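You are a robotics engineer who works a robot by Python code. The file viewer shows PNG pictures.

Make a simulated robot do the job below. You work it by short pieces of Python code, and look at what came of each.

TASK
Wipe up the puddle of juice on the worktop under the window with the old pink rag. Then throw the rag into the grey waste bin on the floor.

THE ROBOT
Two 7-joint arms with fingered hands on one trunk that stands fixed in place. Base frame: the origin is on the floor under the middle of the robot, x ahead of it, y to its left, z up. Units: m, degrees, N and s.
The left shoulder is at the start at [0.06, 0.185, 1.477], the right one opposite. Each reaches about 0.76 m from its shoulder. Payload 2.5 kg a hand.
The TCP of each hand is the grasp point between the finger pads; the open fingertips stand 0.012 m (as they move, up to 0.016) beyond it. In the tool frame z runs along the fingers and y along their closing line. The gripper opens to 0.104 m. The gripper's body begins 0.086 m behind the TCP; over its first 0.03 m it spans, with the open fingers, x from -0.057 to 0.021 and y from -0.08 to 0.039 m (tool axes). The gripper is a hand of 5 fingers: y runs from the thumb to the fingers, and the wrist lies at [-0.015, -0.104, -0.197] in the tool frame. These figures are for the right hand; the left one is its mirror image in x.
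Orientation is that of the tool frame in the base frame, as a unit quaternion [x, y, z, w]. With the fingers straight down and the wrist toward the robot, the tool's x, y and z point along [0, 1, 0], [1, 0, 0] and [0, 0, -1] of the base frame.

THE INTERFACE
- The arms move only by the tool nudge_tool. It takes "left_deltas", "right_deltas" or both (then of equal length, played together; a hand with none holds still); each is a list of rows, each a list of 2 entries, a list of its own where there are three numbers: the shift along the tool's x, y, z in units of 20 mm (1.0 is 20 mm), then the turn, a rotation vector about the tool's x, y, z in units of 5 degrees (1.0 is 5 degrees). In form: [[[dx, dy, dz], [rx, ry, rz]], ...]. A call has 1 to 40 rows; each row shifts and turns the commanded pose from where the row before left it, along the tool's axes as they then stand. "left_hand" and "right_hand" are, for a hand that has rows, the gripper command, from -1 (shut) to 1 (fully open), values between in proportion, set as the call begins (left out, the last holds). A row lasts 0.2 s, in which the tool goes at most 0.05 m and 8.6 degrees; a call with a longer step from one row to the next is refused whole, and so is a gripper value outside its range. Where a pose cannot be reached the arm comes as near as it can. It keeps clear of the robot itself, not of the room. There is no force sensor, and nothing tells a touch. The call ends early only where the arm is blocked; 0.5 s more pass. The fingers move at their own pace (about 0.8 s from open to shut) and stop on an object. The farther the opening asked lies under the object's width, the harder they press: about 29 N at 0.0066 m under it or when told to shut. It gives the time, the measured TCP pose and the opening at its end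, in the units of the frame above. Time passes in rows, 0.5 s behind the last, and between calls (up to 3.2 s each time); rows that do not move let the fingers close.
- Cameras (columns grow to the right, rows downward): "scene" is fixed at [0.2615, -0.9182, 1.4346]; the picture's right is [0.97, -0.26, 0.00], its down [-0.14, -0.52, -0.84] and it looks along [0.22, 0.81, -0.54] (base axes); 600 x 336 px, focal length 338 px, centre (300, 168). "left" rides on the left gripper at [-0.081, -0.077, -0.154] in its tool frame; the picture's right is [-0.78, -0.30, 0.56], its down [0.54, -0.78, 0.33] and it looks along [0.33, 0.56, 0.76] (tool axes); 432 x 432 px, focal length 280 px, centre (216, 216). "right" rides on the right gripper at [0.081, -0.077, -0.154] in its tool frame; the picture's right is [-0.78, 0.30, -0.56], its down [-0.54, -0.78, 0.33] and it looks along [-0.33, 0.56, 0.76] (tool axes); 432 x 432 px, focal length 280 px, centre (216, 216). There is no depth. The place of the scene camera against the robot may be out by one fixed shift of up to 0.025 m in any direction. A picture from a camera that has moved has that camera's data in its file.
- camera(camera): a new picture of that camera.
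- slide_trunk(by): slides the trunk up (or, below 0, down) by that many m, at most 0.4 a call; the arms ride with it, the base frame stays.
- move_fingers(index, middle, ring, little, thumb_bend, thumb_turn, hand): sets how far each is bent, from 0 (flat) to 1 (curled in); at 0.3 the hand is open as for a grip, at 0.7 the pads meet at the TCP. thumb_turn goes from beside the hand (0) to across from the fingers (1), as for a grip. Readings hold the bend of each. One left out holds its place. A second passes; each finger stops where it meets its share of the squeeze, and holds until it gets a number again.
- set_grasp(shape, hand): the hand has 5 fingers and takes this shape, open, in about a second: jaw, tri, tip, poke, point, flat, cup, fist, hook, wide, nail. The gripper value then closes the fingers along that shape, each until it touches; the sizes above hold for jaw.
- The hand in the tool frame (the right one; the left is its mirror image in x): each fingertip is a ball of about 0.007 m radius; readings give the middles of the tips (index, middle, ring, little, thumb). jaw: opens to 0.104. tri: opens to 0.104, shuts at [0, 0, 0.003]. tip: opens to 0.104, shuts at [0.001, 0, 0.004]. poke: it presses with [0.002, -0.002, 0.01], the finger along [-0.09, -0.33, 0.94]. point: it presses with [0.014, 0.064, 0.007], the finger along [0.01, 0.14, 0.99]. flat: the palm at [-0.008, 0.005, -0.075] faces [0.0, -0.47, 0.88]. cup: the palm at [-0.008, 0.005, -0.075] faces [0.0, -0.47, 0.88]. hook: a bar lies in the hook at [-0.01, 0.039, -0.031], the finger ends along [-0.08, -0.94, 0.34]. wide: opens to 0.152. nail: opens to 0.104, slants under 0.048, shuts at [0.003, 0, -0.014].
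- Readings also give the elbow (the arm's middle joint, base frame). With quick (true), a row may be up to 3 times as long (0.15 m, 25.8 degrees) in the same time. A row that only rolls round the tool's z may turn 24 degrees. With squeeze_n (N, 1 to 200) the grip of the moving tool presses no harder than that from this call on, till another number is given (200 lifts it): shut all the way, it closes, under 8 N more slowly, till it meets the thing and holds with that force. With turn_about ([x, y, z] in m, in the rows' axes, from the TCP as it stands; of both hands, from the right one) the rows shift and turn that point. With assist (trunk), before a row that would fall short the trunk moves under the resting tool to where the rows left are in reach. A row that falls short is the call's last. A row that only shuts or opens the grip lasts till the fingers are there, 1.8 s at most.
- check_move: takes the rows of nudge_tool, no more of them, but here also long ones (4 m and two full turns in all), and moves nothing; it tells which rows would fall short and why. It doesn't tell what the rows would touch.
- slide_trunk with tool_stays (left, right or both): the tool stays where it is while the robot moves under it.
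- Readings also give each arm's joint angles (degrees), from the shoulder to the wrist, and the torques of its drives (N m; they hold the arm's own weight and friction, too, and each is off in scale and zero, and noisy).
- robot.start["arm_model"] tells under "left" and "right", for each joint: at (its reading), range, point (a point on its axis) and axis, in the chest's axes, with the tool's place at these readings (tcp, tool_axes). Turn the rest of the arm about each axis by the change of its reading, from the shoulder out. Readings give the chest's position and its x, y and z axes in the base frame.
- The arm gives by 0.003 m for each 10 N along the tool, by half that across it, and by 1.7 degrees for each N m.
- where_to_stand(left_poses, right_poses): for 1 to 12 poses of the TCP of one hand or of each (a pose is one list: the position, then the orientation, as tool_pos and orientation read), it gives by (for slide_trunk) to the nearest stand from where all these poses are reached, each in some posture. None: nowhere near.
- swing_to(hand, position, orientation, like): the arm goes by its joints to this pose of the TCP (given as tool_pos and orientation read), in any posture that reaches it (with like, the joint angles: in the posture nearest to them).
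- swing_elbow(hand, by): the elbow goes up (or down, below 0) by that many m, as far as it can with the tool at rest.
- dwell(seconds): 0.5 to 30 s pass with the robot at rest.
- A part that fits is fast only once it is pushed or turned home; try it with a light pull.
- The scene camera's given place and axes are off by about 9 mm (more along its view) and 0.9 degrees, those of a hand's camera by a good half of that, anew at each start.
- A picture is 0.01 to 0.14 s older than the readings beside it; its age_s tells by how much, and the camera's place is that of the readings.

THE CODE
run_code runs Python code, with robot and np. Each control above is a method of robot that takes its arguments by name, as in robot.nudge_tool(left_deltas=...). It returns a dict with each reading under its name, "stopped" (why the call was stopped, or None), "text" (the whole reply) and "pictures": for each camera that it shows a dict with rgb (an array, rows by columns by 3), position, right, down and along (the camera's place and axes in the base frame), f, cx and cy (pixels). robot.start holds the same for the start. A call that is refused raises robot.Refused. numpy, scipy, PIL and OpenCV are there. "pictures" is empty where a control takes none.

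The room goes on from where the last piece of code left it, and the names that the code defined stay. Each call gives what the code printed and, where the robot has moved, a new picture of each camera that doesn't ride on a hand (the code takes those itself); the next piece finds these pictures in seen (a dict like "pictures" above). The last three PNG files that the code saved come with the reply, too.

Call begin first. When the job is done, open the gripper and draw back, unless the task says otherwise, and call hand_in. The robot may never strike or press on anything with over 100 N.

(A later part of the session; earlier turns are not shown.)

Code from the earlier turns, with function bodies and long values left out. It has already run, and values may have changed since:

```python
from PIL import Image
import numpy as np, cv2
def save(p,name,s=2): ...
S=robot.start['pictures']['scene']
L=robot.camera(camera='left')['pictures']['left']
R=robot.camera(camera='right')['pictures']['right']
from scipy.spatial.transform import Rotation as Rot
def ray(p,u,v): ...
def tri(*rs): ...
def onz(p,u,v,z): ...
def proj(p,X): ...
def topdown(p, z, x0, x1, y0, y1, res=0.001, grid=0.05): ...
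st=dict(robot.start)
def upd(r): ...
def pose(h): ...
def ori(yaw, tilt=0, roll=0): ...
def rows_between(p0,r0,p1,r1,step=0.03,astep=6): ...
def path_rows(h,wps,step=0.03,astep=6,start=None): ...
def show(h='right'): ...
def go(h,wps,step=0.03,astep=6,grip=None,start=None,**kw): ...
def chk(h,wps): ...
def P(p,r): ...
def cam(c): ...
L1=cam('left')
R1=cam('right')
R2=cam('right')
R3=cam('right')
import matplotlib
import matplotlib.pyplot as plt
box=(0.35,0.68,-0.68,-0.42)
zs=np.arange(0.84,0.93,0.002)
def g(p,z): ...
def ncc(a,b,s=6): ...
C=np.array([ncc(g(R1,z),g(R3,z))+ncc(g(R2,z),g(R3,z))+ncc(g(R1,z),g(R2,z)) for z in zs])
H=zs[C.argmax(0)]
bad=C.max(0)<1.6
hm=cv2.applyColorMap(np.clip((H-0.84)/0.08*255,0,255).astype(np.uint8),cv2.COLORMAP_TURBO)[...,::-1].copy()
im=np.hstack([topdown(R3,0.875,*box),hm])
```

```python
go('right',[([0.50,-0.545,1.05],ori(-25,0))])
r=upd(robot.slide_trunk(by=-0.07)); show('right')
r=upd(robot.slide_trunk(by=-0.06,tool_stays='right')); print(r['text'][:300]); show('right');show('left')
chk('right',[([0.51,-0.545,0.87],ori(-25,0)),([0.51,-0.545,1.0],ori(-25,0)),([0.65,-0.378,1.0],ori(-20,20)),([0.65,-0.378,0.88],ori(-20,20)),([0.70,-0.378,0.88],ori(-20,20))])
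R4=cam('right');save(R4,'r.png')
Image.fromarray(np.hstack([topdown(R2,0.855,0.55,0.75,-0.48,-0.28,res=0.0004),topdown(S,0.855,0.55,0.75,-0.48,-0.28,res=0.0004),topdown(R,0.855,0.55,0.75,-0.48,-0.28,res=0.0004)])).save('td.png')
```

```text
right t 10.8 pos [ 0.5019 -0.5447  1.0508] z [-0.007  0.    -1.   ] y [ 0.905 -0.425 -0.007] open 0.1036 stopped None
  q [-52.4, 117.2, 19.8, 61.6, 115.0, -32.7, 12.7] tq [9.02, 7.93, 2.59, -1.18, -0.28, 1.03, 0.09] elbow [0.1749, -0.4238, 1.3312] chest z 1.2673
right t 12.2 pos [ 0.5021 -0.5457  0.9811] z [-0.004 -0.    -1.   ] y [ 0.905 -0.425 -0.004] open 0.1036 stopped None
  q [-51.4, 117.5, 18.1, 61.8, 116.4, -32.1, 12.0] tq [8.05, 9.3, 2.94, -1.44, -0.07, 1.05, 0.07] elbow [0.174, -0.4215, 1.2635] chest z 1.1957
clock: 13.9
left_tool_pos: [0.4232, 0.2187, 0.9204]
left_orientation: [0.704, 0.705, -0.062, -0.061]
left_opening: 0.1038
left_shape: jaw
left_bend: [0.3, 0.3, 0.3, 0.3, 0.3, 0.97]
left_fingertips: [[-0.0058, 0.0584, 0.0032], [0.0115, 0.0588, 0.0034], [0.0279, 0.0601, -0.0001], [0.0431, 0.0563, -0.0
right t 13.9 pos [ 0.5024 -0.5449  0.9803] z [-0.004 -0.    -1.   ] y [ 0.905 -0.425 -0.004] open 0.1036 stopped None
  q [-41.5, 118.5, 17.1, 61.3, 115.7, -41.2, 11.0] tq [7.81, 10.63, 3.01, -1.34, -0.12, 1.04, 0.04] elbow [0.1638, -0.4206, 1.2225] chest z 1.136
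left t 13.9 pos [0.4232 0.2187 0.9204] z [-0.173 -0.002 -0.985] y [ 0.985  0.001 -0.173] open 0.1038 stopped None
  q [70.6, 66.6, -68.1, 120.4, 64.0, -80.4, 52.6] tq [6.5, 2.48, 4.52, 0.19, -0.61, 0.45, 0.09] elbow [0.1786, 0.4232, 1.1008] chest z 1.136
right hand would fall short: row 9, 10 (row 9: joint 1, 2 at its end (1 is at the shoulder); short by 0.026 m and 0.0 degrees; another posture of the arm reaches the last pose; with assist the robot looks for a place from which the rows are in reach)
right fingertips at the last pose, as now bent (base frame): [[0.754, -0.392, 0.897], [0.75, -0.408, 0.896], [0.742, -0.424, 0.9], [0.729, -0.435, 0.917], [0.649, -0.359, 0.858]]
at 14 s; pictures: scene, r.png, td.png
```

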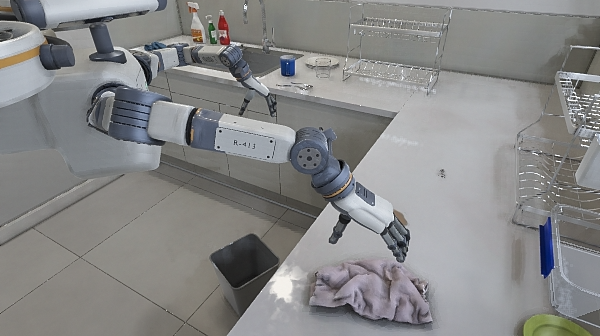

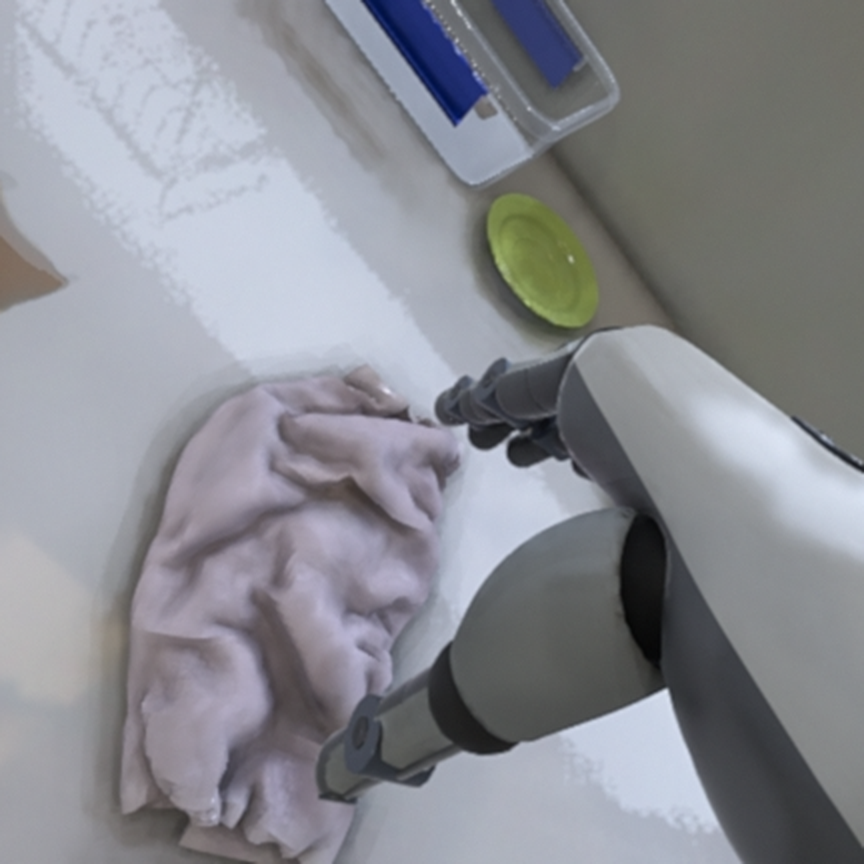

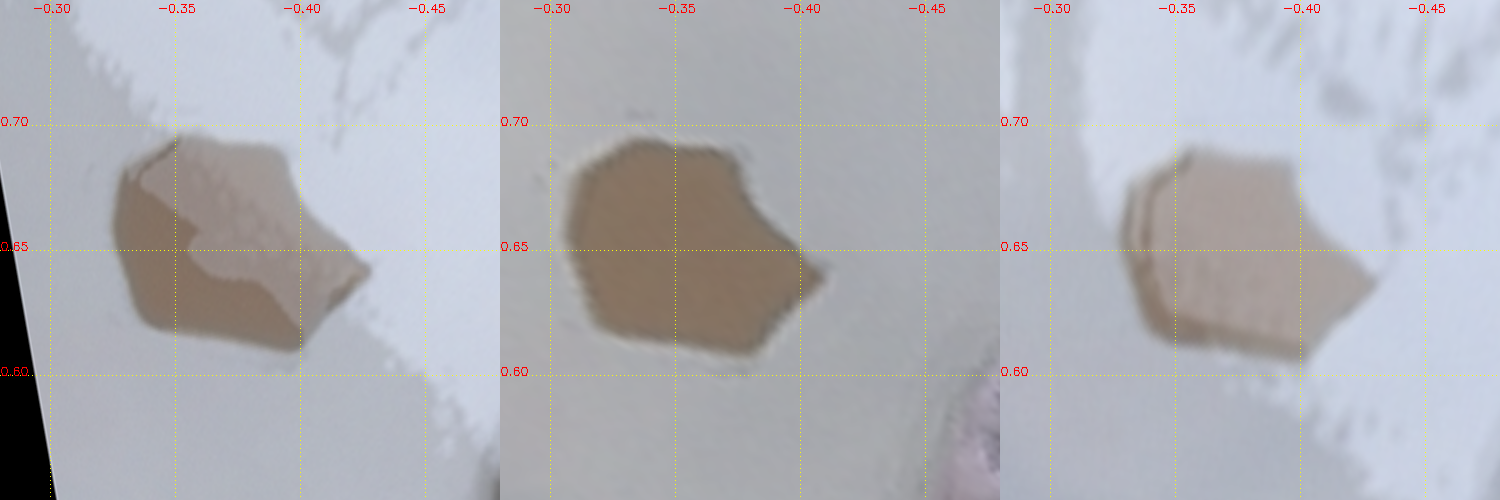

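```python
from scipy.optimize import least_squares
AM=robot.start['arm_model']
def fk(h,q,cz):
    m=AM[h];Rm=np.eye(3);t=np.zeros(3);pts=[]
    for i in range(7):
        p=np.array(m['point'][i]);a=np.array(m['axis'][i]);a=a/np.linalg.norm(a)
        pts.append(Rm@p+t+[0,0,cz])
        Ri=Rot.from_rotvec(a*np.radians(q[i]-m['at'][i])).as_matrix()
        t=t+Rm@(p-Ri@p);Rm=Rm@Ri
    return Rm@np.array(m['tcp'])+t+[0,0,cz],Rot.from_matrix(Rm@np.array(m['tool_axes']).T),np.array(pts)
p,r,pts=fk('right',st['right_joint angles'],st['chest position'][2]);print(p,r.as_quat(),pts[3],pose('right')[0])
def ik(h,p,r,cz,q0,ez=None):
    rg=np.array(AM[h]['range'])
    def f(q):
        pp,rr,pts=fk(h,q,cz)
        e=list((pp-p)*100)+list((rr*r.inv()).as_rotvec()*30)
        if ez is not None:e.append((pts[3][2]-ez)*5)
        return np.array(e+list((q-q0)*1e-4))
    s=least_squares(f,np.clip(q0,rg[:,0]+1,rg[:,1]-1),bounds=(rg[:,0],rg[:,1]))
    return s.x.round(0),round(float(np.linalg.norm(s.fun[:6])),3),fk(h,s.x,cz)[2][3].round(3)
q0=np.array([80,55,-80,60,40,-40,50.])
for cz in [1.136,1.2]:
  for p,r in [([0.51,-0.545,0.865],ori(-25,0)),([0.51,-0.545,1.0],ori(-25,0)),([0.65,-0.378,0.88],ori(-20,20)),([0.70,-0.378,0.88],ori(-20,20)),([0.60,-0.378,0.88],ori(-20,20)),([0.35,-0.42,1.03],ori(-25,10))]:
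    print(cz,p,ik('right',np.array(p),r,cz,q0,ez=cz-0.06))
```

```text
[ 0.50230553 -0.5448076   0.9810909 ] [ 8.44305787e-01  5.35860338e-01 -9.85769452e-04 -6.81772608e-04] [ 0.16302955 -0.41946703  1.223687  ] [ 0.5024 -0.5449  0.9803]
1.136 [0.51, -0.545, 0.865] (array([ 54.,  67., -49.,  57.,  68., -52.,  13.]), 0.0, array([ 0.163, -0.428,  1.076]))
1.136 [0.51, -0.545, 1.0] (array([ 60.,  55.,  -9.,  58.,  39., -84.,  -0.]), 0.0, array([ 0.206, -0.405,  1.076]))
1.136 [0.65, -0.378, 0.88] (array([ 70.,  51., -79.,  66.,  32., -40.,  62.]), 0.0, array([ 0.237, -0.381,  1.076]))
1.136 [0.7, -0.378, 0.88] (array([ 74.,  36., -80.,  39.,  43., -31.,  47.]), 0.0, array([ 0.283, -0.327,  1.076]))
1.136 [0.6, -0.378, 0.88] (array([ 64.,  61., -75.,  84.,  26., -45.,  68.]), 0.0, array([ 0.194, -0.412,  1.076]))
1.136 [0.35, -0.42, 1.03] (array([ 133.,  112., -105.,  131.,   63.,  -85.,   40.]), 0.0, array([ 0.004, -0.443,  1.076]))
1.2 [0.51, -0.545, 0.865] (array([ 61.,  65., -76.,  49.,  82., -36.,  12.]), 0.0, array([ 0.178, -0.421,  1.14 ]))
1.2 [0.51, -0.545, 1.0] (array([ 54.,  65., -29.,  60.,  57., -68.,   9.]), 0.0, array([ 0.171, -0.425,  1.14 ]))
1.2 [0.65, -0.378, 0.88] (array([  74.,   45., -102.,   57.,   26.,  -29.,   83.]), 0.0, array([ 0.255, -0.363,  1.14 ]))
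1.2 [0.7, -0.378, 0.88] (array([  77.,   21., -147.,   16.,  109.,   -9.,   44.]), 0.019, array([ 0.306, -0.272,  1.128]))
1.2 [0.6, -0.378, 0.88] (array([ 69.,  57., -95.,  76.,  17., -37.,  88.]), 0.0, array([ 0.212, -0.401,  1.14 ]))
1.2 [0.35, -0.42, 1.03] (array([ 121.,  117., -110.,  133.,   53.,  -70.,   44.]), 0.0, array([-0.026, -0.435,  1.14 ]))
at 14 s; pictures: none, as the robot has not moved
```

```python
upd(robot.slide_trunk(by=0.08))
go('right',[([0.42,-0.48,1.07],ori(-25,0))])
cz=st['chest position'][2]
tp=np.array([0.46,-0.50,1.07]);tr=ori(-25,5)
q,e,el=ik('right',tp,tr,cz,q0,ez=cz-0.04);print(q,e,el)
qa=np.array(st['right_joint angles'])
for s in np.linspace(0,1,6):
    p,r,pts=fk('right',qa+(q-qa)*s,cz);print(p.round(3),pts[3].round(3))
```

```text
right t 17.1 pos [ 0.4213 -0.4803  1.0689] z [ 0.011  0.002 -1.   ] y [ 0.908 -0.419  0.009] open 0.1036 stopped None
  q [-2.3, 78.7, 23.3, 98.9, 63.9, -78.8, 27.9] tq [5.2, 14.27, 3.83, 0.96, -0.46, 0.95, 0.01] elbow [0.0777, -0.4496, 1.1708] chest z 1.216
[ 21.  79.  -2.  91.  61. -71.  27.] 0.0 [ 0.096 -0.45   1.176]
[ 0.422 -0.481  1.069] [ 0.076 -0.451  1.17 ]
[ 0.431 -0.484  1.068] [ 0.081 -0.451  1.17 ]
[ 0.439 -0.488  1.068] [ 0.085 -0.451  1.171]
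[ 0.447 -0.492  1.068] [ 0.089 -0.45   1.172]
[ 0.455 -0.496  1.069] [ 0.093 -0.45   1.173]
[ 0.462 -0.501  1.07 ] [ 0.097 -0.45   1.174]
at 17 s; pictures: scene
```

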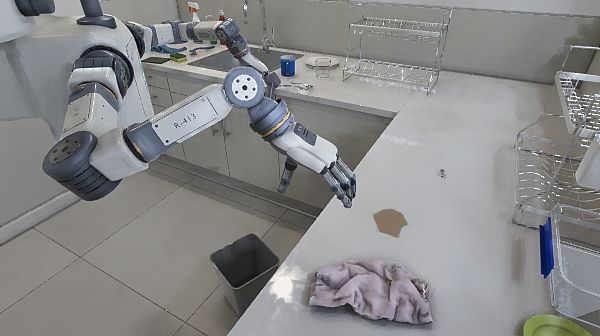

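```python
go('right',[([0.50,-0.535,1.01],ori(-25,0))])
r=upd(robot.slide_trunk(by=-0.05)); show('right')
chk('right',[([0.51,-0.54,0.865],ori(-25,0)),([0.51,-0.54,1.0],ori(-25,0)),([0.65,-0.378,1.0],ori(-20,20)),([0.65,-0.378,0.88],ori(-20,20)),([0.70,-0.378,0.88],ori(-20,20))])
R5=cam('right');save(R5,'r.png')
print(tri(ray(R1,156/2,277/2),ray(R2,254/2,326/2),ray(R3,26/2,249/2),ray(R4,67/2,282/2)))
```

```text
right t 18.7 pos [ 0.4984 -0.5347  1.0126] z [-0.008  0.002 -1.   ] y [ 0.905 -0.425 -0.008] open 0.1036 stopped None
  q [-48.9, 114.4, 22.9, 65.8, 105.8, -36.6, 18.4] tq [8.74, 8.85, 2.98, -0.91, -0.33, 1.02, 0.09] elbow [0.1605, -0.4277, 1.2823] chest z 1.2182
right t 19.9 pos [ 0.4991 -0.5353  0.9617] z [-0.009 -0.001 -1.   ] y [ 0.905 -0.425 -0.008] open 0.1036 stopped None
  q [-48.5, 114.5, 22.3, 65.9, 106.0, -36.3, 18.4] tq [7.75, 9.04, 3.13, -1.11, -0.2, 1.01, 0.08] elbow [0.1621, -0.4296, 1.233] chest z 1.1678
right hand would fall short: row 1, 8, 9 (row 1: joint 1 at its end (1 is at the shoulder); short by 0.009 m and 0.0 degrees; another posture of the arm reaches the last pose; with assist the robot looks for a place from which the rows are in reach)
right fingertips at the last pose, as now bent (base frame): [[0.755, -0.392, 0.897], [0.75, -0.408, 0.897], [0.743, -0.424, 0.901], [0.73, -0.435, 0.918], [0.649, -0.36, 0.858]]
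(array([ 0.6395, -0.4272,  0.8592]), [0.0019, 0.0002, 0.0011, 0.0007])
at 20 s; pictures: scene, r.png
```

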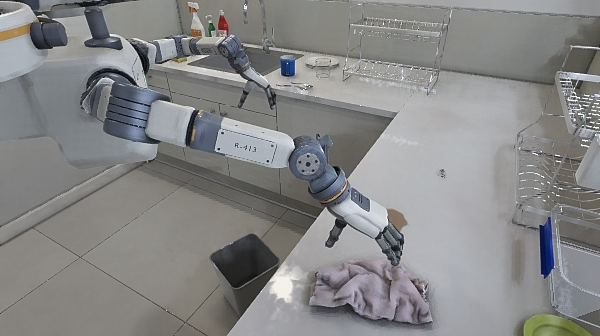

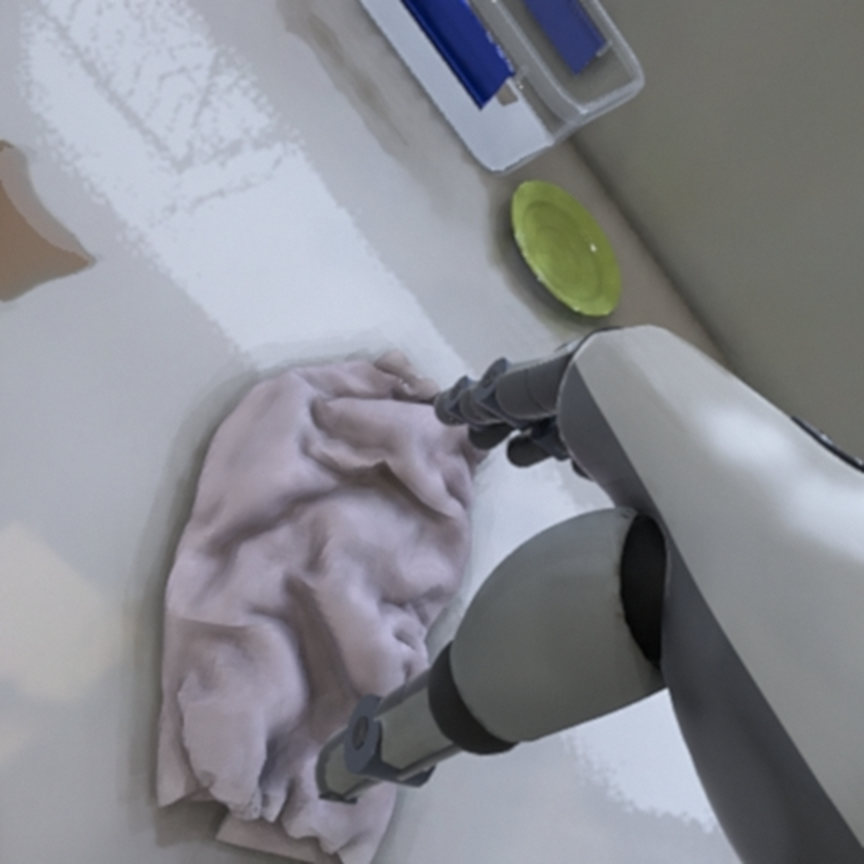

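```python
upd(robot.slide_trunk(by=0.06))
go('right',[([0.44,-0.49,1.06],ori(-25,0))])
cz=st['chest position'][2]
tp=np.array([0.50,-0.535,1.03]);tr=ori(-25,0)
q,e,el=ik('right',tp,tr,cz,q0,ez=cz-0.04);print(q,e,el)
qa=np.array(st['right_joint angles'])
low=9
for s in np.linspace(0,1,6):
    p,r,pts=fk('right',qa+(q-qa)*s,cz);print(p.round(3),pts[3].round(3));low=min(low,p[2])
if low>0.97:
    r=upd(robot.swing_to(hand='right',position=tp.tolist(),orientation=tr.as_quat().tolist(),like=q.tolist()));show()
    chk('right',[([0.51,-0.54,0.865],ori(-25,0)),([0.51,-0.54,1.0],ori(-25,0)),([0.65,-0.378,1.0],ori(-20,20)),([0.65,-0.378,0.88],ori(-20,20))])
```

```text
right t 22.4 pos [ 0.4409 -0.4896  1.0586] z [-0.001 -0.006 -1.   ] y [ 0.905 -0.425  0.001] open 0.1036 stopped None
  q [2.8, 96.8, -3.7, 93.6, 76.5, -56.7, 34.7] tq [5.4, 14.35, 4.29, -0.11, -0.45, 0.7, 0.01] elbow [0.0759, -0.4527, 1.2609] chest z 1.2272
[ 58.  72. -44.  66.  65. -64.  16.] 0.0 [ 0.15  -0.437  1.187]
[ 0.44  -0.49   1.058] [ 0.078 -0.453  1.259]
[ 0.44  -0.52   1.051] [ 0.078 -0.455  1.236]
[ 0.445 -0.537  1.04 ] [ 0.086 -0.454  1.216]
[ 0.457 -0.544  1.03 ] [ 0.102 -0.451  1.199]
[ 0.475 -0.544  1.026] [ 0.124 -0.445  1.19 ]
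[ 0.499 -0.539  1.03 ] [ 0.15  -0.437  1.188]
right t 24.9 pos [ 0.5006 -0.5347  1.0291] z [-0.001  0.002 -1.   ] y [ 0.905 -0.425 -0.002] open 0.1036 stopped None
  q [54.9, 70.5, -38.5, 66.0, 63.4, -65.6, 14.8] tq [8.53, 7.79, 3.5, 1.3, -0.39, 0.85, 0.01] elbow [0.1517, -0.4357, 1.1794] chest z 1.2269
every row is in reach
right fingertips at the last pose, as now bent (base frame): [[0.703, -0.391, 0.898], [0.699, -0.408, 0.897], [0.692, -0.423, 0.901], [0.679, -0.435, 0.918], [0.598, -0.36, 0.859]]
at 25 s; pictures: scene
```

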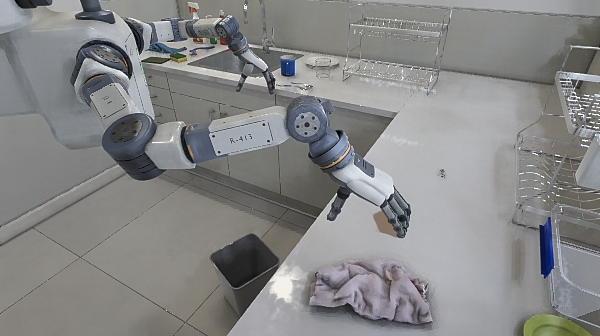

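```python
upd(robot.slide_trunk(by=-0.075));show()
G=np.array([0.507,-0.54]);GR=ori(-20,0)
go('right',[([*G,0.915],GR)],step=0.015)
go('right',[([*G,0.90],GR)],step=0.005)
def dz(h,d,**kw):
    p,r=pose(h);v=r.inv().apply([0,0,d])/0.02
    return upd(robot.nudge_tool(**{h+'_deltas':[[v.tolist(),[0,0,0]]]},**kw))
for i in range(4):
    dz('right',-0.004);print(st['right_tool_pos'],st['right_joint torques'],st['right_opening'],st['right_fingertips'][0],st['right_fingertips'][4])
R6=cam('right');save(R6,'r.png')
def crop(p,b,name,s=5):
    im=Image.fromarray(np.asarray(p['rgb']).astype(np.uint8)).crop(b);im.resize((im.width*s,im.height*s),Image.LANCZOS).save(name)
crop(cam('scene'),(270,150,490,336),'s.png')
```

```text
right t 26.3 pos [ 0.5004 -0.5354  0.9558] z [ 0.002  0.001 -1.   ] y [ 0.905 -0.425  0.001] open 0.1036 stopped None
  q [57.5, 71.5, -42.5, 66.1, 65.0, -64.7, 15.3] tq [7.65, 7.55, 3.39, 1.25, -0.22, 1.03, 0.06] elbow [0.1497, -0.4367, 1.109] chest z 1.1519
right t 27.3 pos [ 0.508  -0.5408  0.9151] z [-0.003  0.    -1.   ] y [ 0.94  -0.341 -0.003] open 0.1036 stopped None
  q [54.0, 68.3, -42.3, 58.8, 69.1, -58.2, 5.0] tq [7.8, 8.54, 3.47, 1.68, -0.06, 1.06, 0.06] elbow [0.1596, -0.4296, 1.0997] chest z 1.1519
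right t 28.4 pos [ 0.5061 -0.5375  0.8993] z [-0.003  0.    -1.   ] y [ 0.94  -0.341 -0.003] open 0.1036 stopped None
  q [51.0, 68.5, -42.4, 59.6, 69.4, -55.4, 6.1] tq [8.0, 9.44, 3.33, 1.49, -0.02, 1.04, 0.06] elbow [0.1559, -0.428, 1.0921] chest z 1.1519
[0.5053, -0.538, 0.8946] [7.81, 8.83, 3.33, 1.32, -0.06, 1.03, 0.03] 0.1036 [0.0057, 0.0588, 0.0028] [0.0004, -0.0588, 0.0026]
[0.505, -0.5387, 0.8898] [7.68, 9.31, 3.32, 1.49, -0.07, 1.05, 0.08] 0.1036 [0.0057, 0.0588, 0.0028] [0.0004, -0.0588, 0.0026]
[0.5053, -0.5389, 0.8857] [7.85, 8.88, 3.3, 1.29, -0.05, 1.0, 0.03] 0.1036 [0.0057, 0.0588, 0.0028] [0.0004, -0.0588, 0.0026]
[0.505, -0.5386, 0.8826] [7.77, 9.05, 3.31, 1.39, -0.09, 1.01, 0.04] 0.1036 [0.0057, 0.0588, 0.0028] [0.0004, -0.0588, 0.0026]
at 31 s; pictures: scene, r.png, s.png
```

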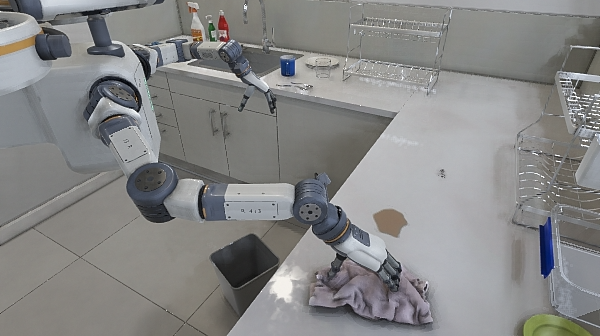

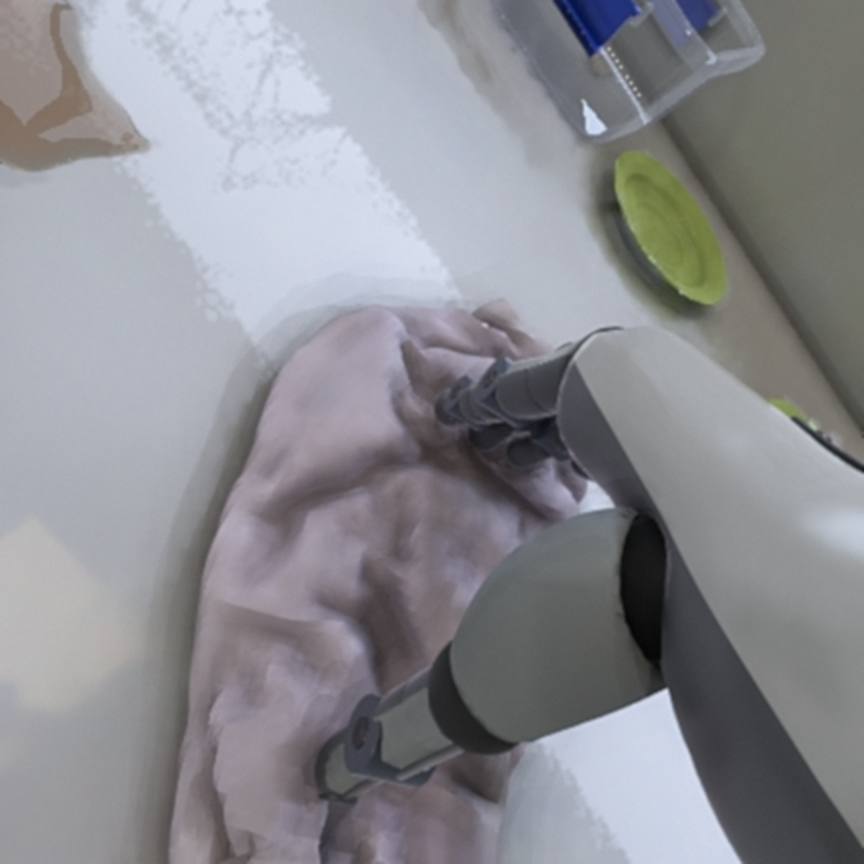

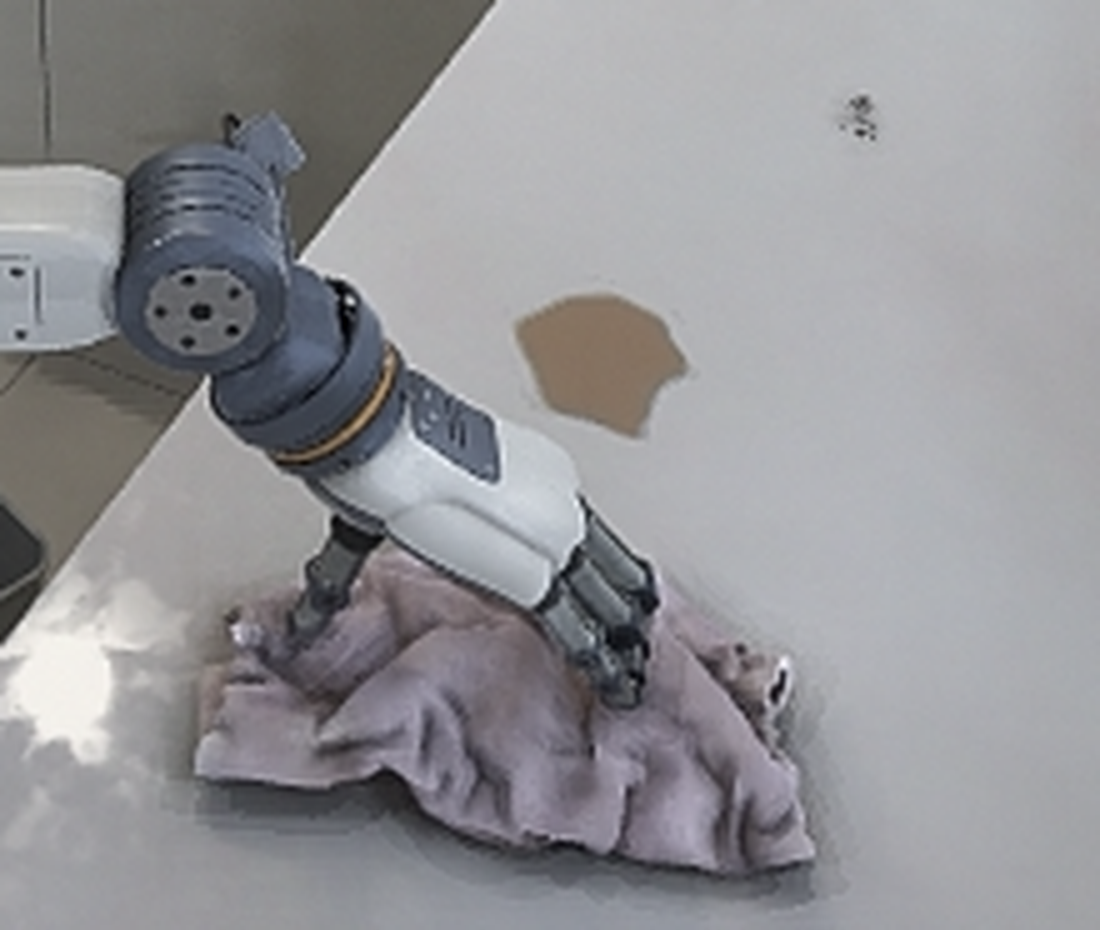

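```python
def jac(h,q,cz):
    q=np.array(q,float);p0=fk(h,q,cz)[0];J=[]
    for i in range(7):
        d=q.copy();d[i]+=0.01;J.append((fk(h,d,cz)[0]-p0)/np.radians(0.01))
    return np.array(J)
J=jac('right',st['right_joint angles'],st['chest position'][2]);print('tau per N up',(-J[:,2]).round(3))
t0=np.array([7.78,9.0,3.31,1.39,-0.07,1.02,0.045])
sig=np.array([0.4,0.6,0.12,0.2,0.04,0.04,0.03])
def fz(t0):
    J=jac('right',st['right_joint angles'],st['chest position'][2]);a=-J[:,2]/sig;b=(np.array(st['right_joint torques'])-t0)/sig
    return round(float(a@b/(a@a)),1)
for i in range(6):
    dz('right',-0.003);f=fz(t0);print(st['right_tool_pos'],st['right_joint torques'],f,st['right_fingertips'][1],st['right_fingertips'][4])
    if f>3:break
R6=cam('right');save(R6,'r.png');crop(cam('scene'),(270,150,490,336),'s.png')
```

```text
tau per N up [-0.445 -0.231 -0.31  -0.106 -0.007 -0.105 -0.009]
[0.5043, -0.5378, 0.8805] [7.69, 10.19, 3.25, 1.61, -0.11, 1.0, 0.08] 0.1 [-0.0119, 0.0591, 0.0047] [0.0004, -0.0588, 0.0026]
[0.5046, -0.539, 0.8762] [7.78, 9.07, 3.25, 1.26, -0.07, 1.01, 0.02] 0.2 [-0.0119, 0.0591, 0.0047] [0.0004, -0.0588, 0.0026]
[0.5041, -0.5377, 0.8746] [7.83, 9.3, 3.23, 1.31, -0.06, 0.99, 0.03] 0.2 [-0.0119, 0.0591, 0.0047] [0.0004, -0.0588, 0.0026]
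[0.5052, -0.5389, 0.873] [7.59, 9.11, 3.2, 1.34, -0.12, 1.01, 0.05] 0.2 [-0.0119, 0.0591, 0.0047] [0.0004, -0.0588, 0.0026]
[0.5057, -0.5391, 0.8684] [8.57, 9.12, 3.13, 1.21, -0.18, 0.92, 0.01] 0.6 [-0.0119, 0.0591, 0.0047] [0.0004, -0.0588, 0.0026]
[0.5056, -0.5379, 0.8651] [7.52, 9.14, 3.11, 1.33, -0.09, 0.95, 0.03] 0.7 [-0.0119, 0.0591, 0.0047] [0.0004, -0.0588, 0.0026]
at 34 s; pictures: scene, r.png, s.png
```

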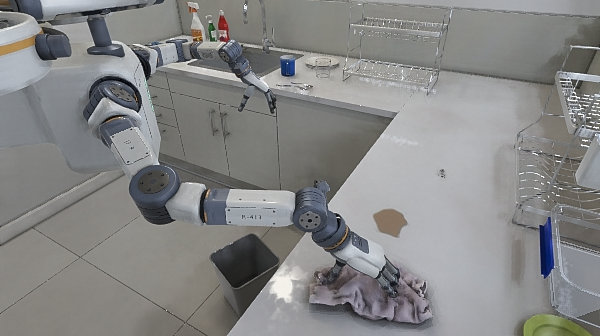

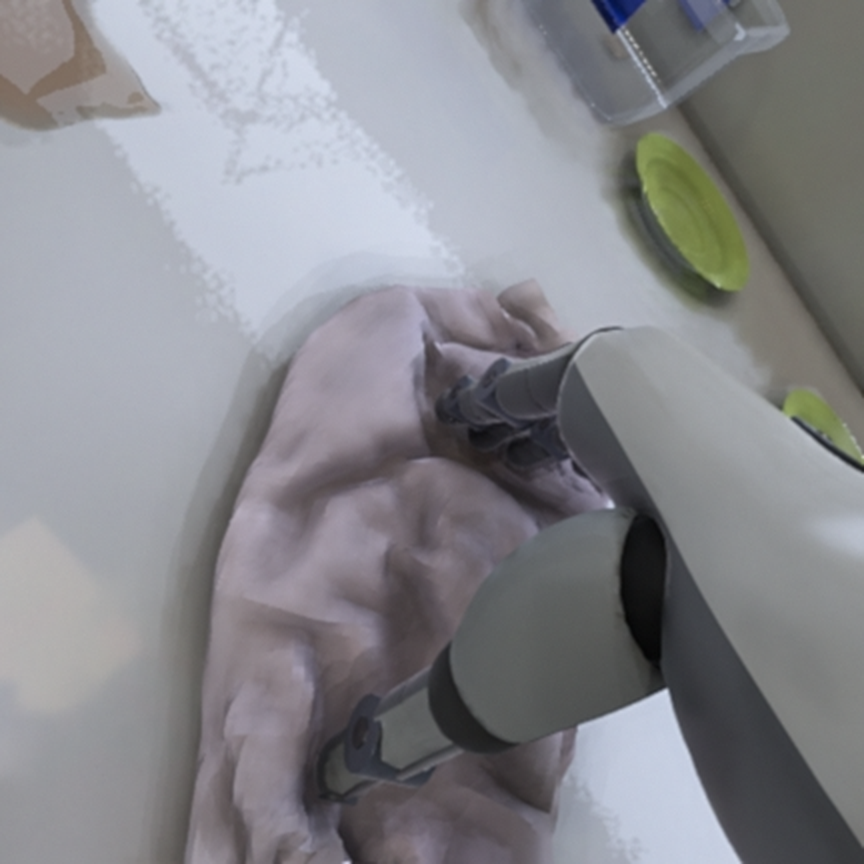

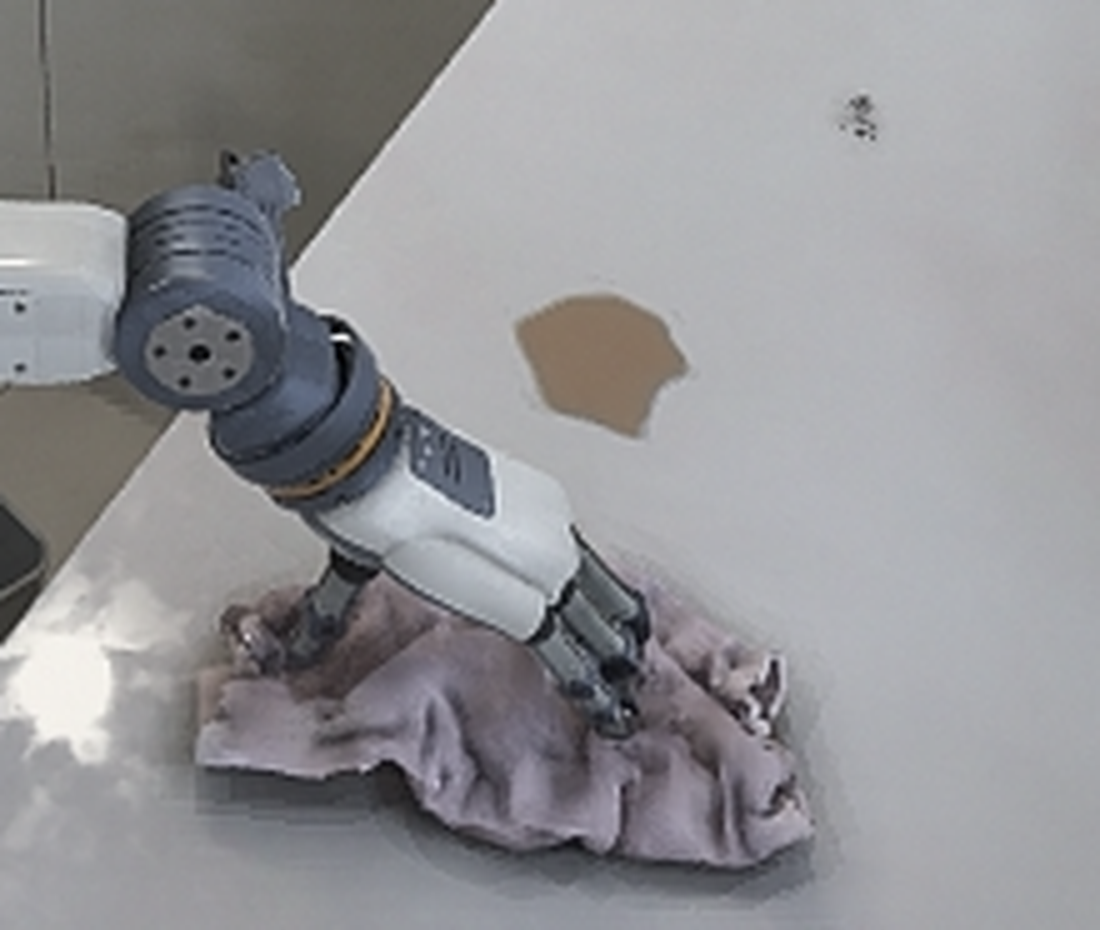

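```python
for i in range(8):
    dz('right',-0.002);f=fz(t0);print(st['right_tool_pos'],st['right_joint torques'],f,st['right_fingertips'][1],st['right_fingertips'][4])
    if f>3:break
R7=cam('right');save(R7,'r.png')
```

```text
[0.5041, -0.5394, 0.8625] [7.44, 8.98, 3.01, 1.3, -0.1, 0.82, 0.04] 1.4 [-0.0119, 0.0591, 0.0047] [0.0004, -0.0588, 0.0026]
[0.5057, -0.5387, 0.8628] [6.26, 8.41, 2.51, 1.27, -0.35, 0.67, 0.06] 3.0 [-0.0119, 0.0591, 0.0047] [0.0003, -0.0596, 0.0023]
[0.5062, -0.5387, 0.8623] [5.19, 7.14, 2.19, 0.8, -0.22, 0.42, -0.01] 4.9 [-0.0119, 0.0591, 0.0047] [0.0001, -0.0606, 0.0012]
at 35 s; pictures: scene, r.png
```

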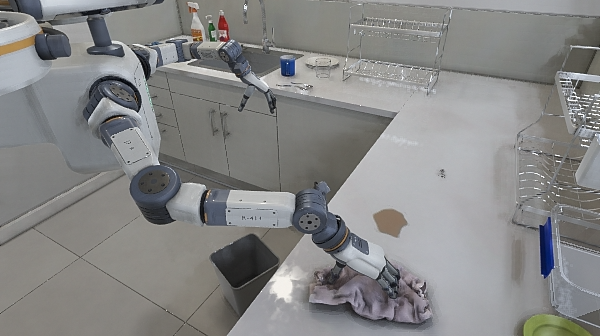

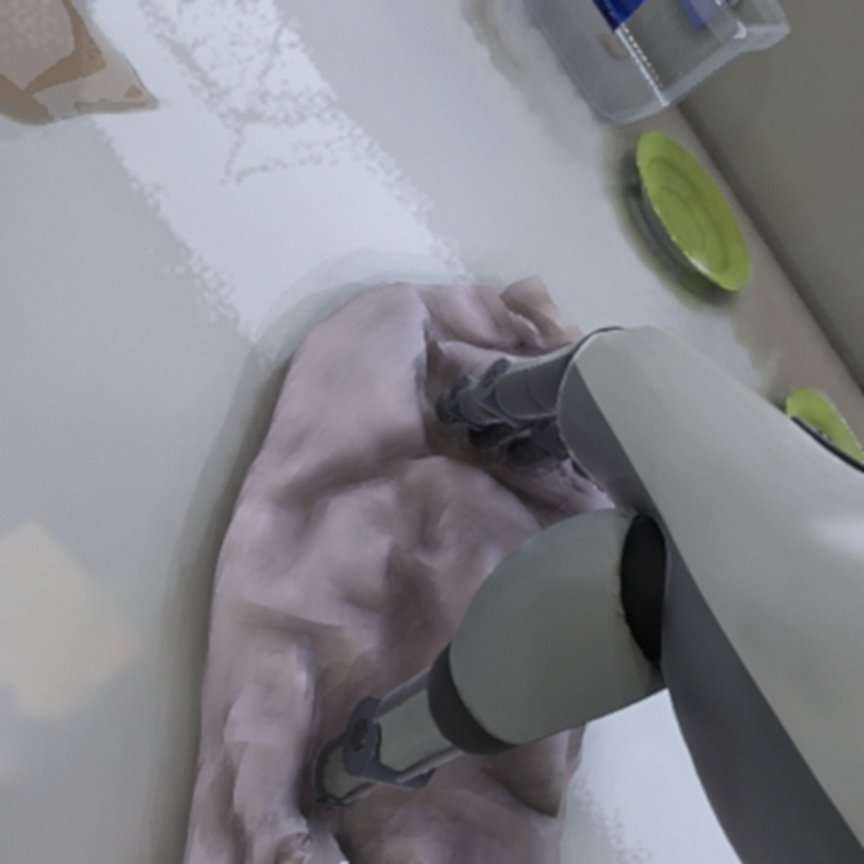

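```python
dz('right',0.004);dz('right',0.004);show()
Z=[[[0,0,0],[0,0,0]]]
for gv in [0.4,-0.2,-1]:
    upd(robot.nudge_tool(right_deltas=Z*2,right_hand=gv));print(st['right_tool_pos'],st['right_opening'],fz(t0),st['right_fingertips'])
R7=cam('right');save(R7,'r.png');crop(cam('scene'),(270,150,490,336),'s.png')
```

```text
right t 36.9 pos [ 0.505  -0.5388  0.8671] z [-0.003  0.    -1.   ] y [ 0.941 -0.339 -0.003] open 0.0984 stopped None
  q [47.5, 66.6, -42.4, 56.9, 69.8, -50.9, 5.0] tq [8.44, 9.98, 3.27, 1.38, -0.05, 0.92, 0.02] elbow [0.1576, -0.4267, 1.0822] chest z 1.1519
[0.5051, -0.5389, 0.8672] 0.0619 0.6 [[0.006, 0.0381, 0.0053], [-0.0107, 0.0428, 0.0037], [-0.027, 0.0428, -0.0002], [-0.0423, 0.0437, -0.0131], [0.001, -0.0311, 0.0035]]
[0.5052, -0.5388, 0.8672] 0.0344 0.7 [[0.0057, 0.0224, 0.0045], [-0.0115, 0.0244, 0.004], [-0.0276, 0.0199, 0.0], [-0.0425, 0.0214, -0.0116], [0.0005, -0.0215, 0.0019]]
[0.5052, -0.5388, 0.8672] 0.0152 0.8 [[0.0057, 0.0156, 0.0033], [-0.0111, 0.0138, 0.002], [-0.0275, 0.0133, -0.0001], [-0.0433, 0.0151, -0.012], [0.0012, -0.0003, -0.0026]]
at 40 s; pictures: scene, r.png, s.png
```

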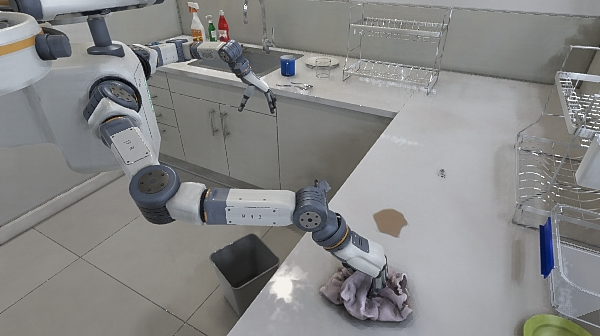

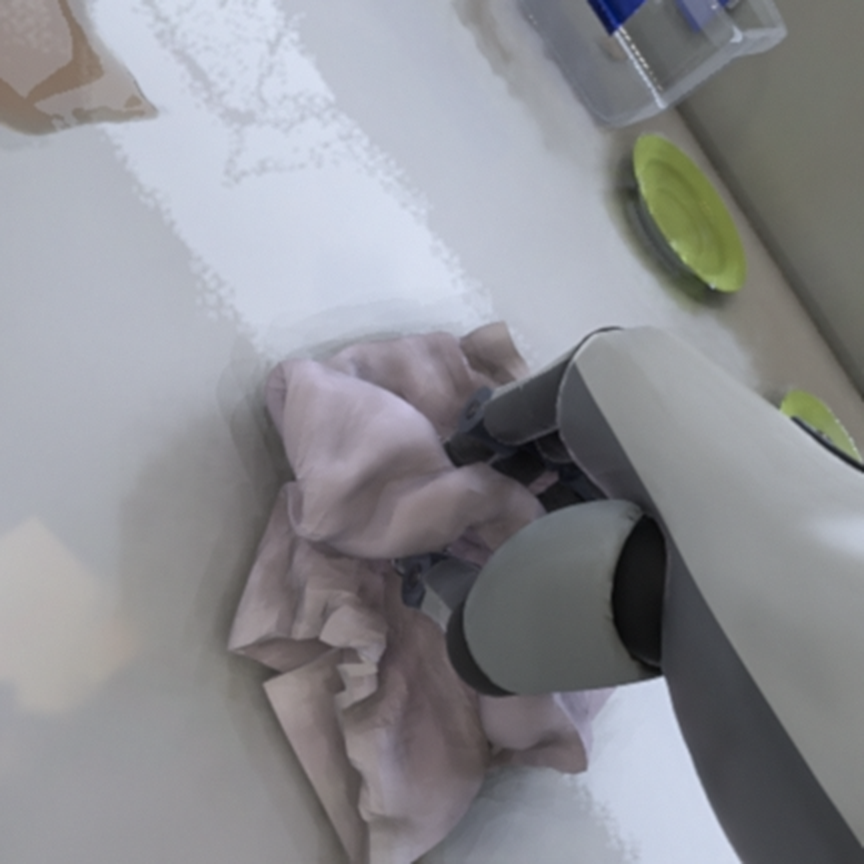

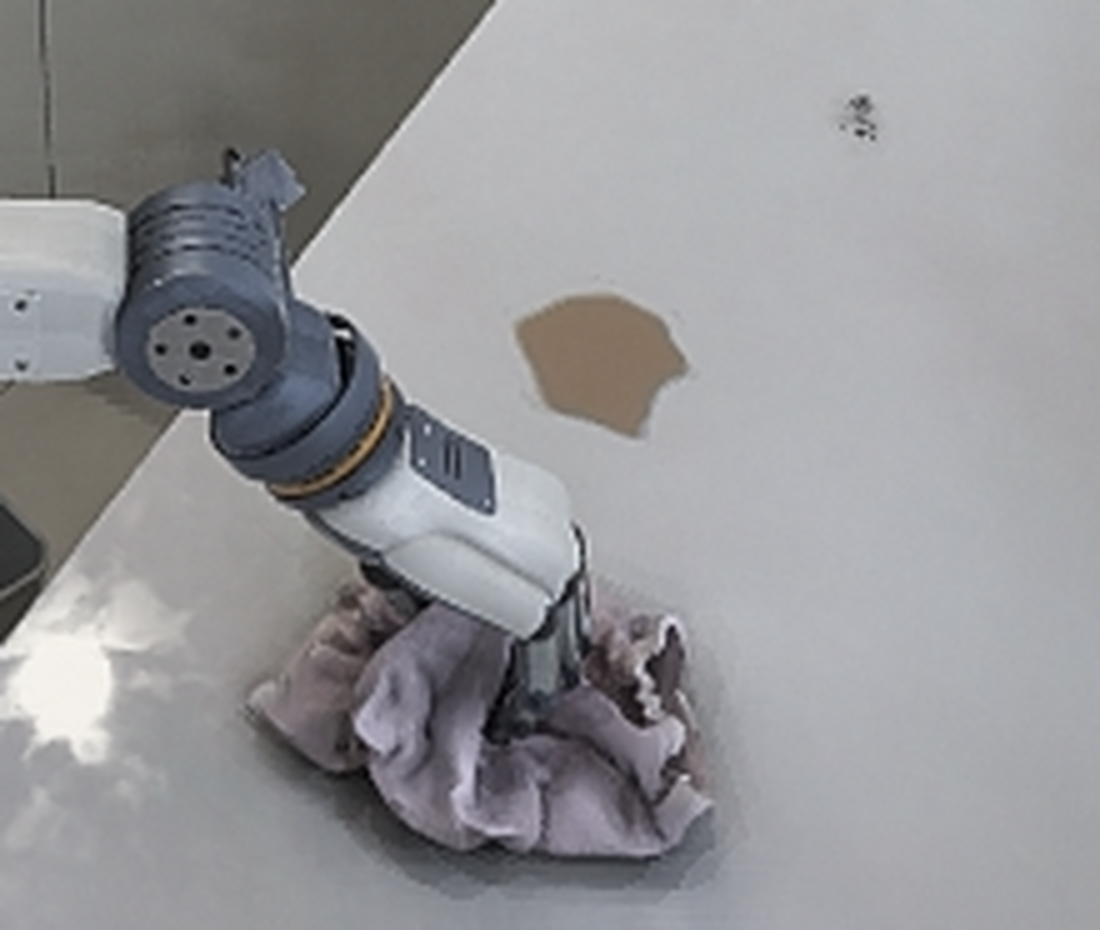

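```python
upd(robot.nudge_tool(right_deltas=Z*3,right_hand=-1));print(st['right_opening'])
go('right',[([0.505,-0.539,0.96],GR)],step=0.01)
print(st['right_fingertips'])
R7=cam('right');save(R7,'r.png');crop(cam('scene'),(270,150,490,336),'s.png')
```

```text
0.0055
right t 44.0 pos [ 0.5043 -0.539   0.9615] z [ 0.008 -0.001 -1.   ] y [ 0.94  -0.341  0.008] open 0.0055 stopped None
  q [58.1, 69.7, -39.4, 61.7, 67.3, -65.1, 5.4] tq [8.51, 7.09, 3.39, 1.45, -0.17, 0.94, 0.03] elbow [0.1577, -0.4342, 1.108] chest z 1.1519
[[0.0018, 0.0152, 0.0054], [-0.0106, 0.0086, 0.0028], [-0.0273, 0.0058, -0.0002], [-0.0431, 0.0065, -0.0118], [0.0004, -0.0002, -0.0002]]
at 44 s; pictures: scene, r.png, s.png
```

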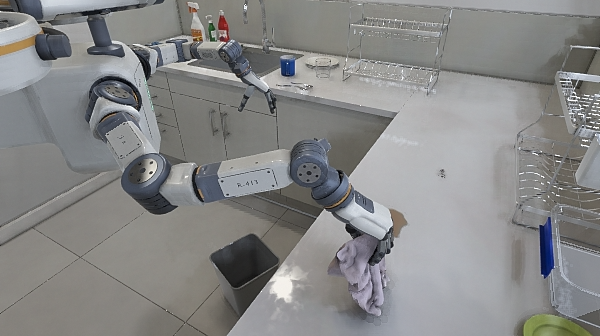

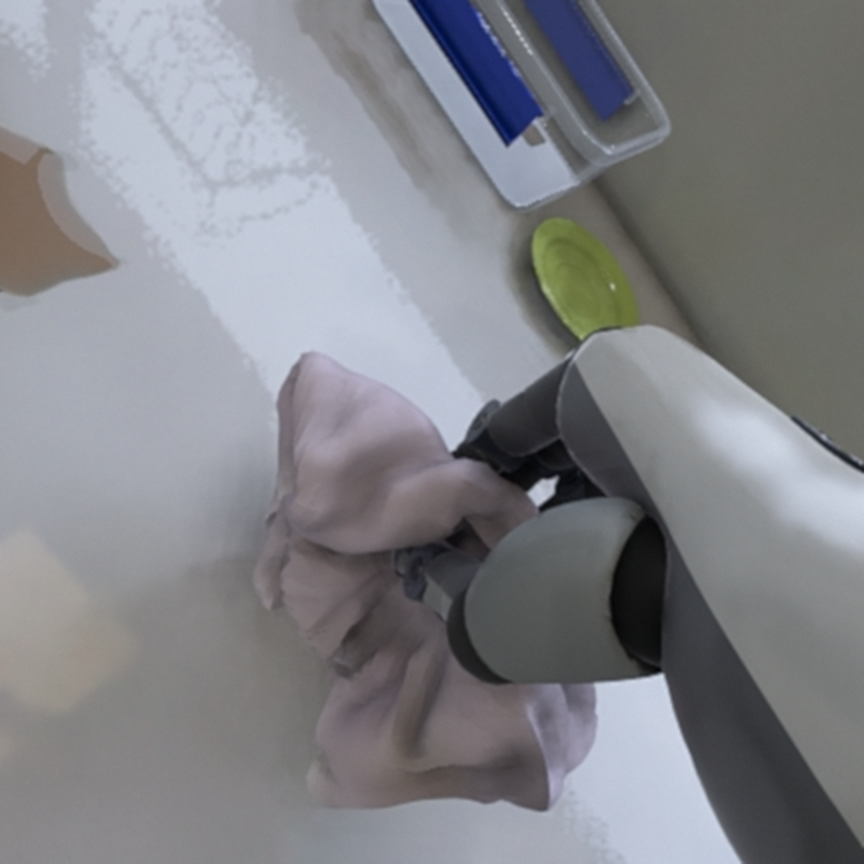

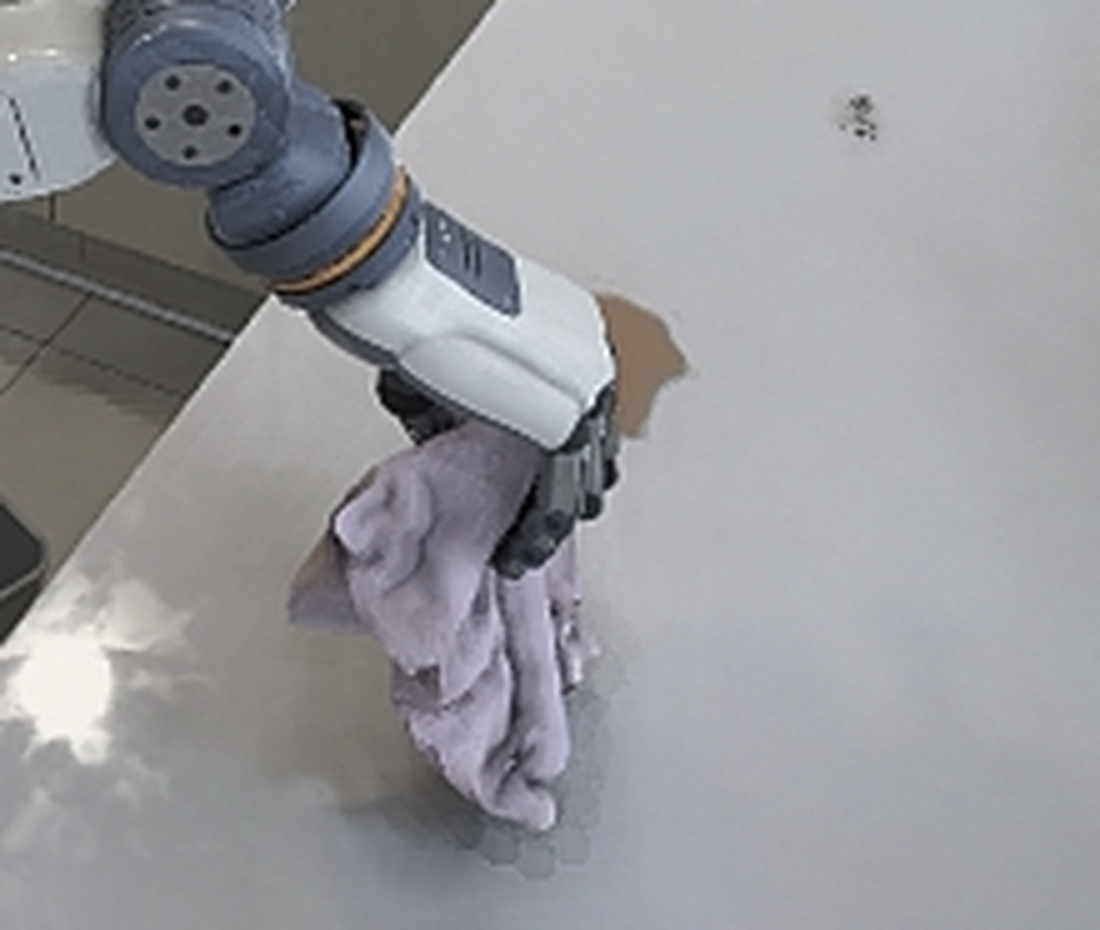

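```python
WR=ori(-18,18)
chk('right',[([0.54,-0.50,0.99],ori(-20,5)),([0.657,-0.373,0.98],WR),([0.657,-0.373,0.87],WR),([0.70,-0.36,0.87],WR),([0.60,-0.36,0.87],WR)])
go('right',[([0.54,-0.50,0.99],ori(-20,5)),([0.657,-0.373,0.98],WR)],step=0.02,astep=4)
R8=cam('right');save(R8,'r.png');crop(cam('scene'),(270,120,490,306),'s.png')
```

```text
every row is in reach
right fingertips at the last pose, as now bent (base frame): [[0.617, -0.363, 0.868], [0.607, -0.373, 0.868], [0.598, -0.387, 0.87], [0.591, -0.402, 0.882], [0.601, -0.359, 0.868]]
right t 47.1 pos [ 0.6562 -0.372   0.9784] z [ 0.292 -0.096 -0.952] y [ 0.904 -0.297  0.307] open 0.0054 stopped None
  q [64.9, 45.5, -47.0, 66.4, 35.0, -56.5, 34.5] tq [11.46, 4.57, 3.28, 2.24, -0.87, 1.18, 0.1] elbow [0.2445, -0.3663, 1.0771] chest z 1.1519
at 48 s; pictures: scene, r.png, s.png
```

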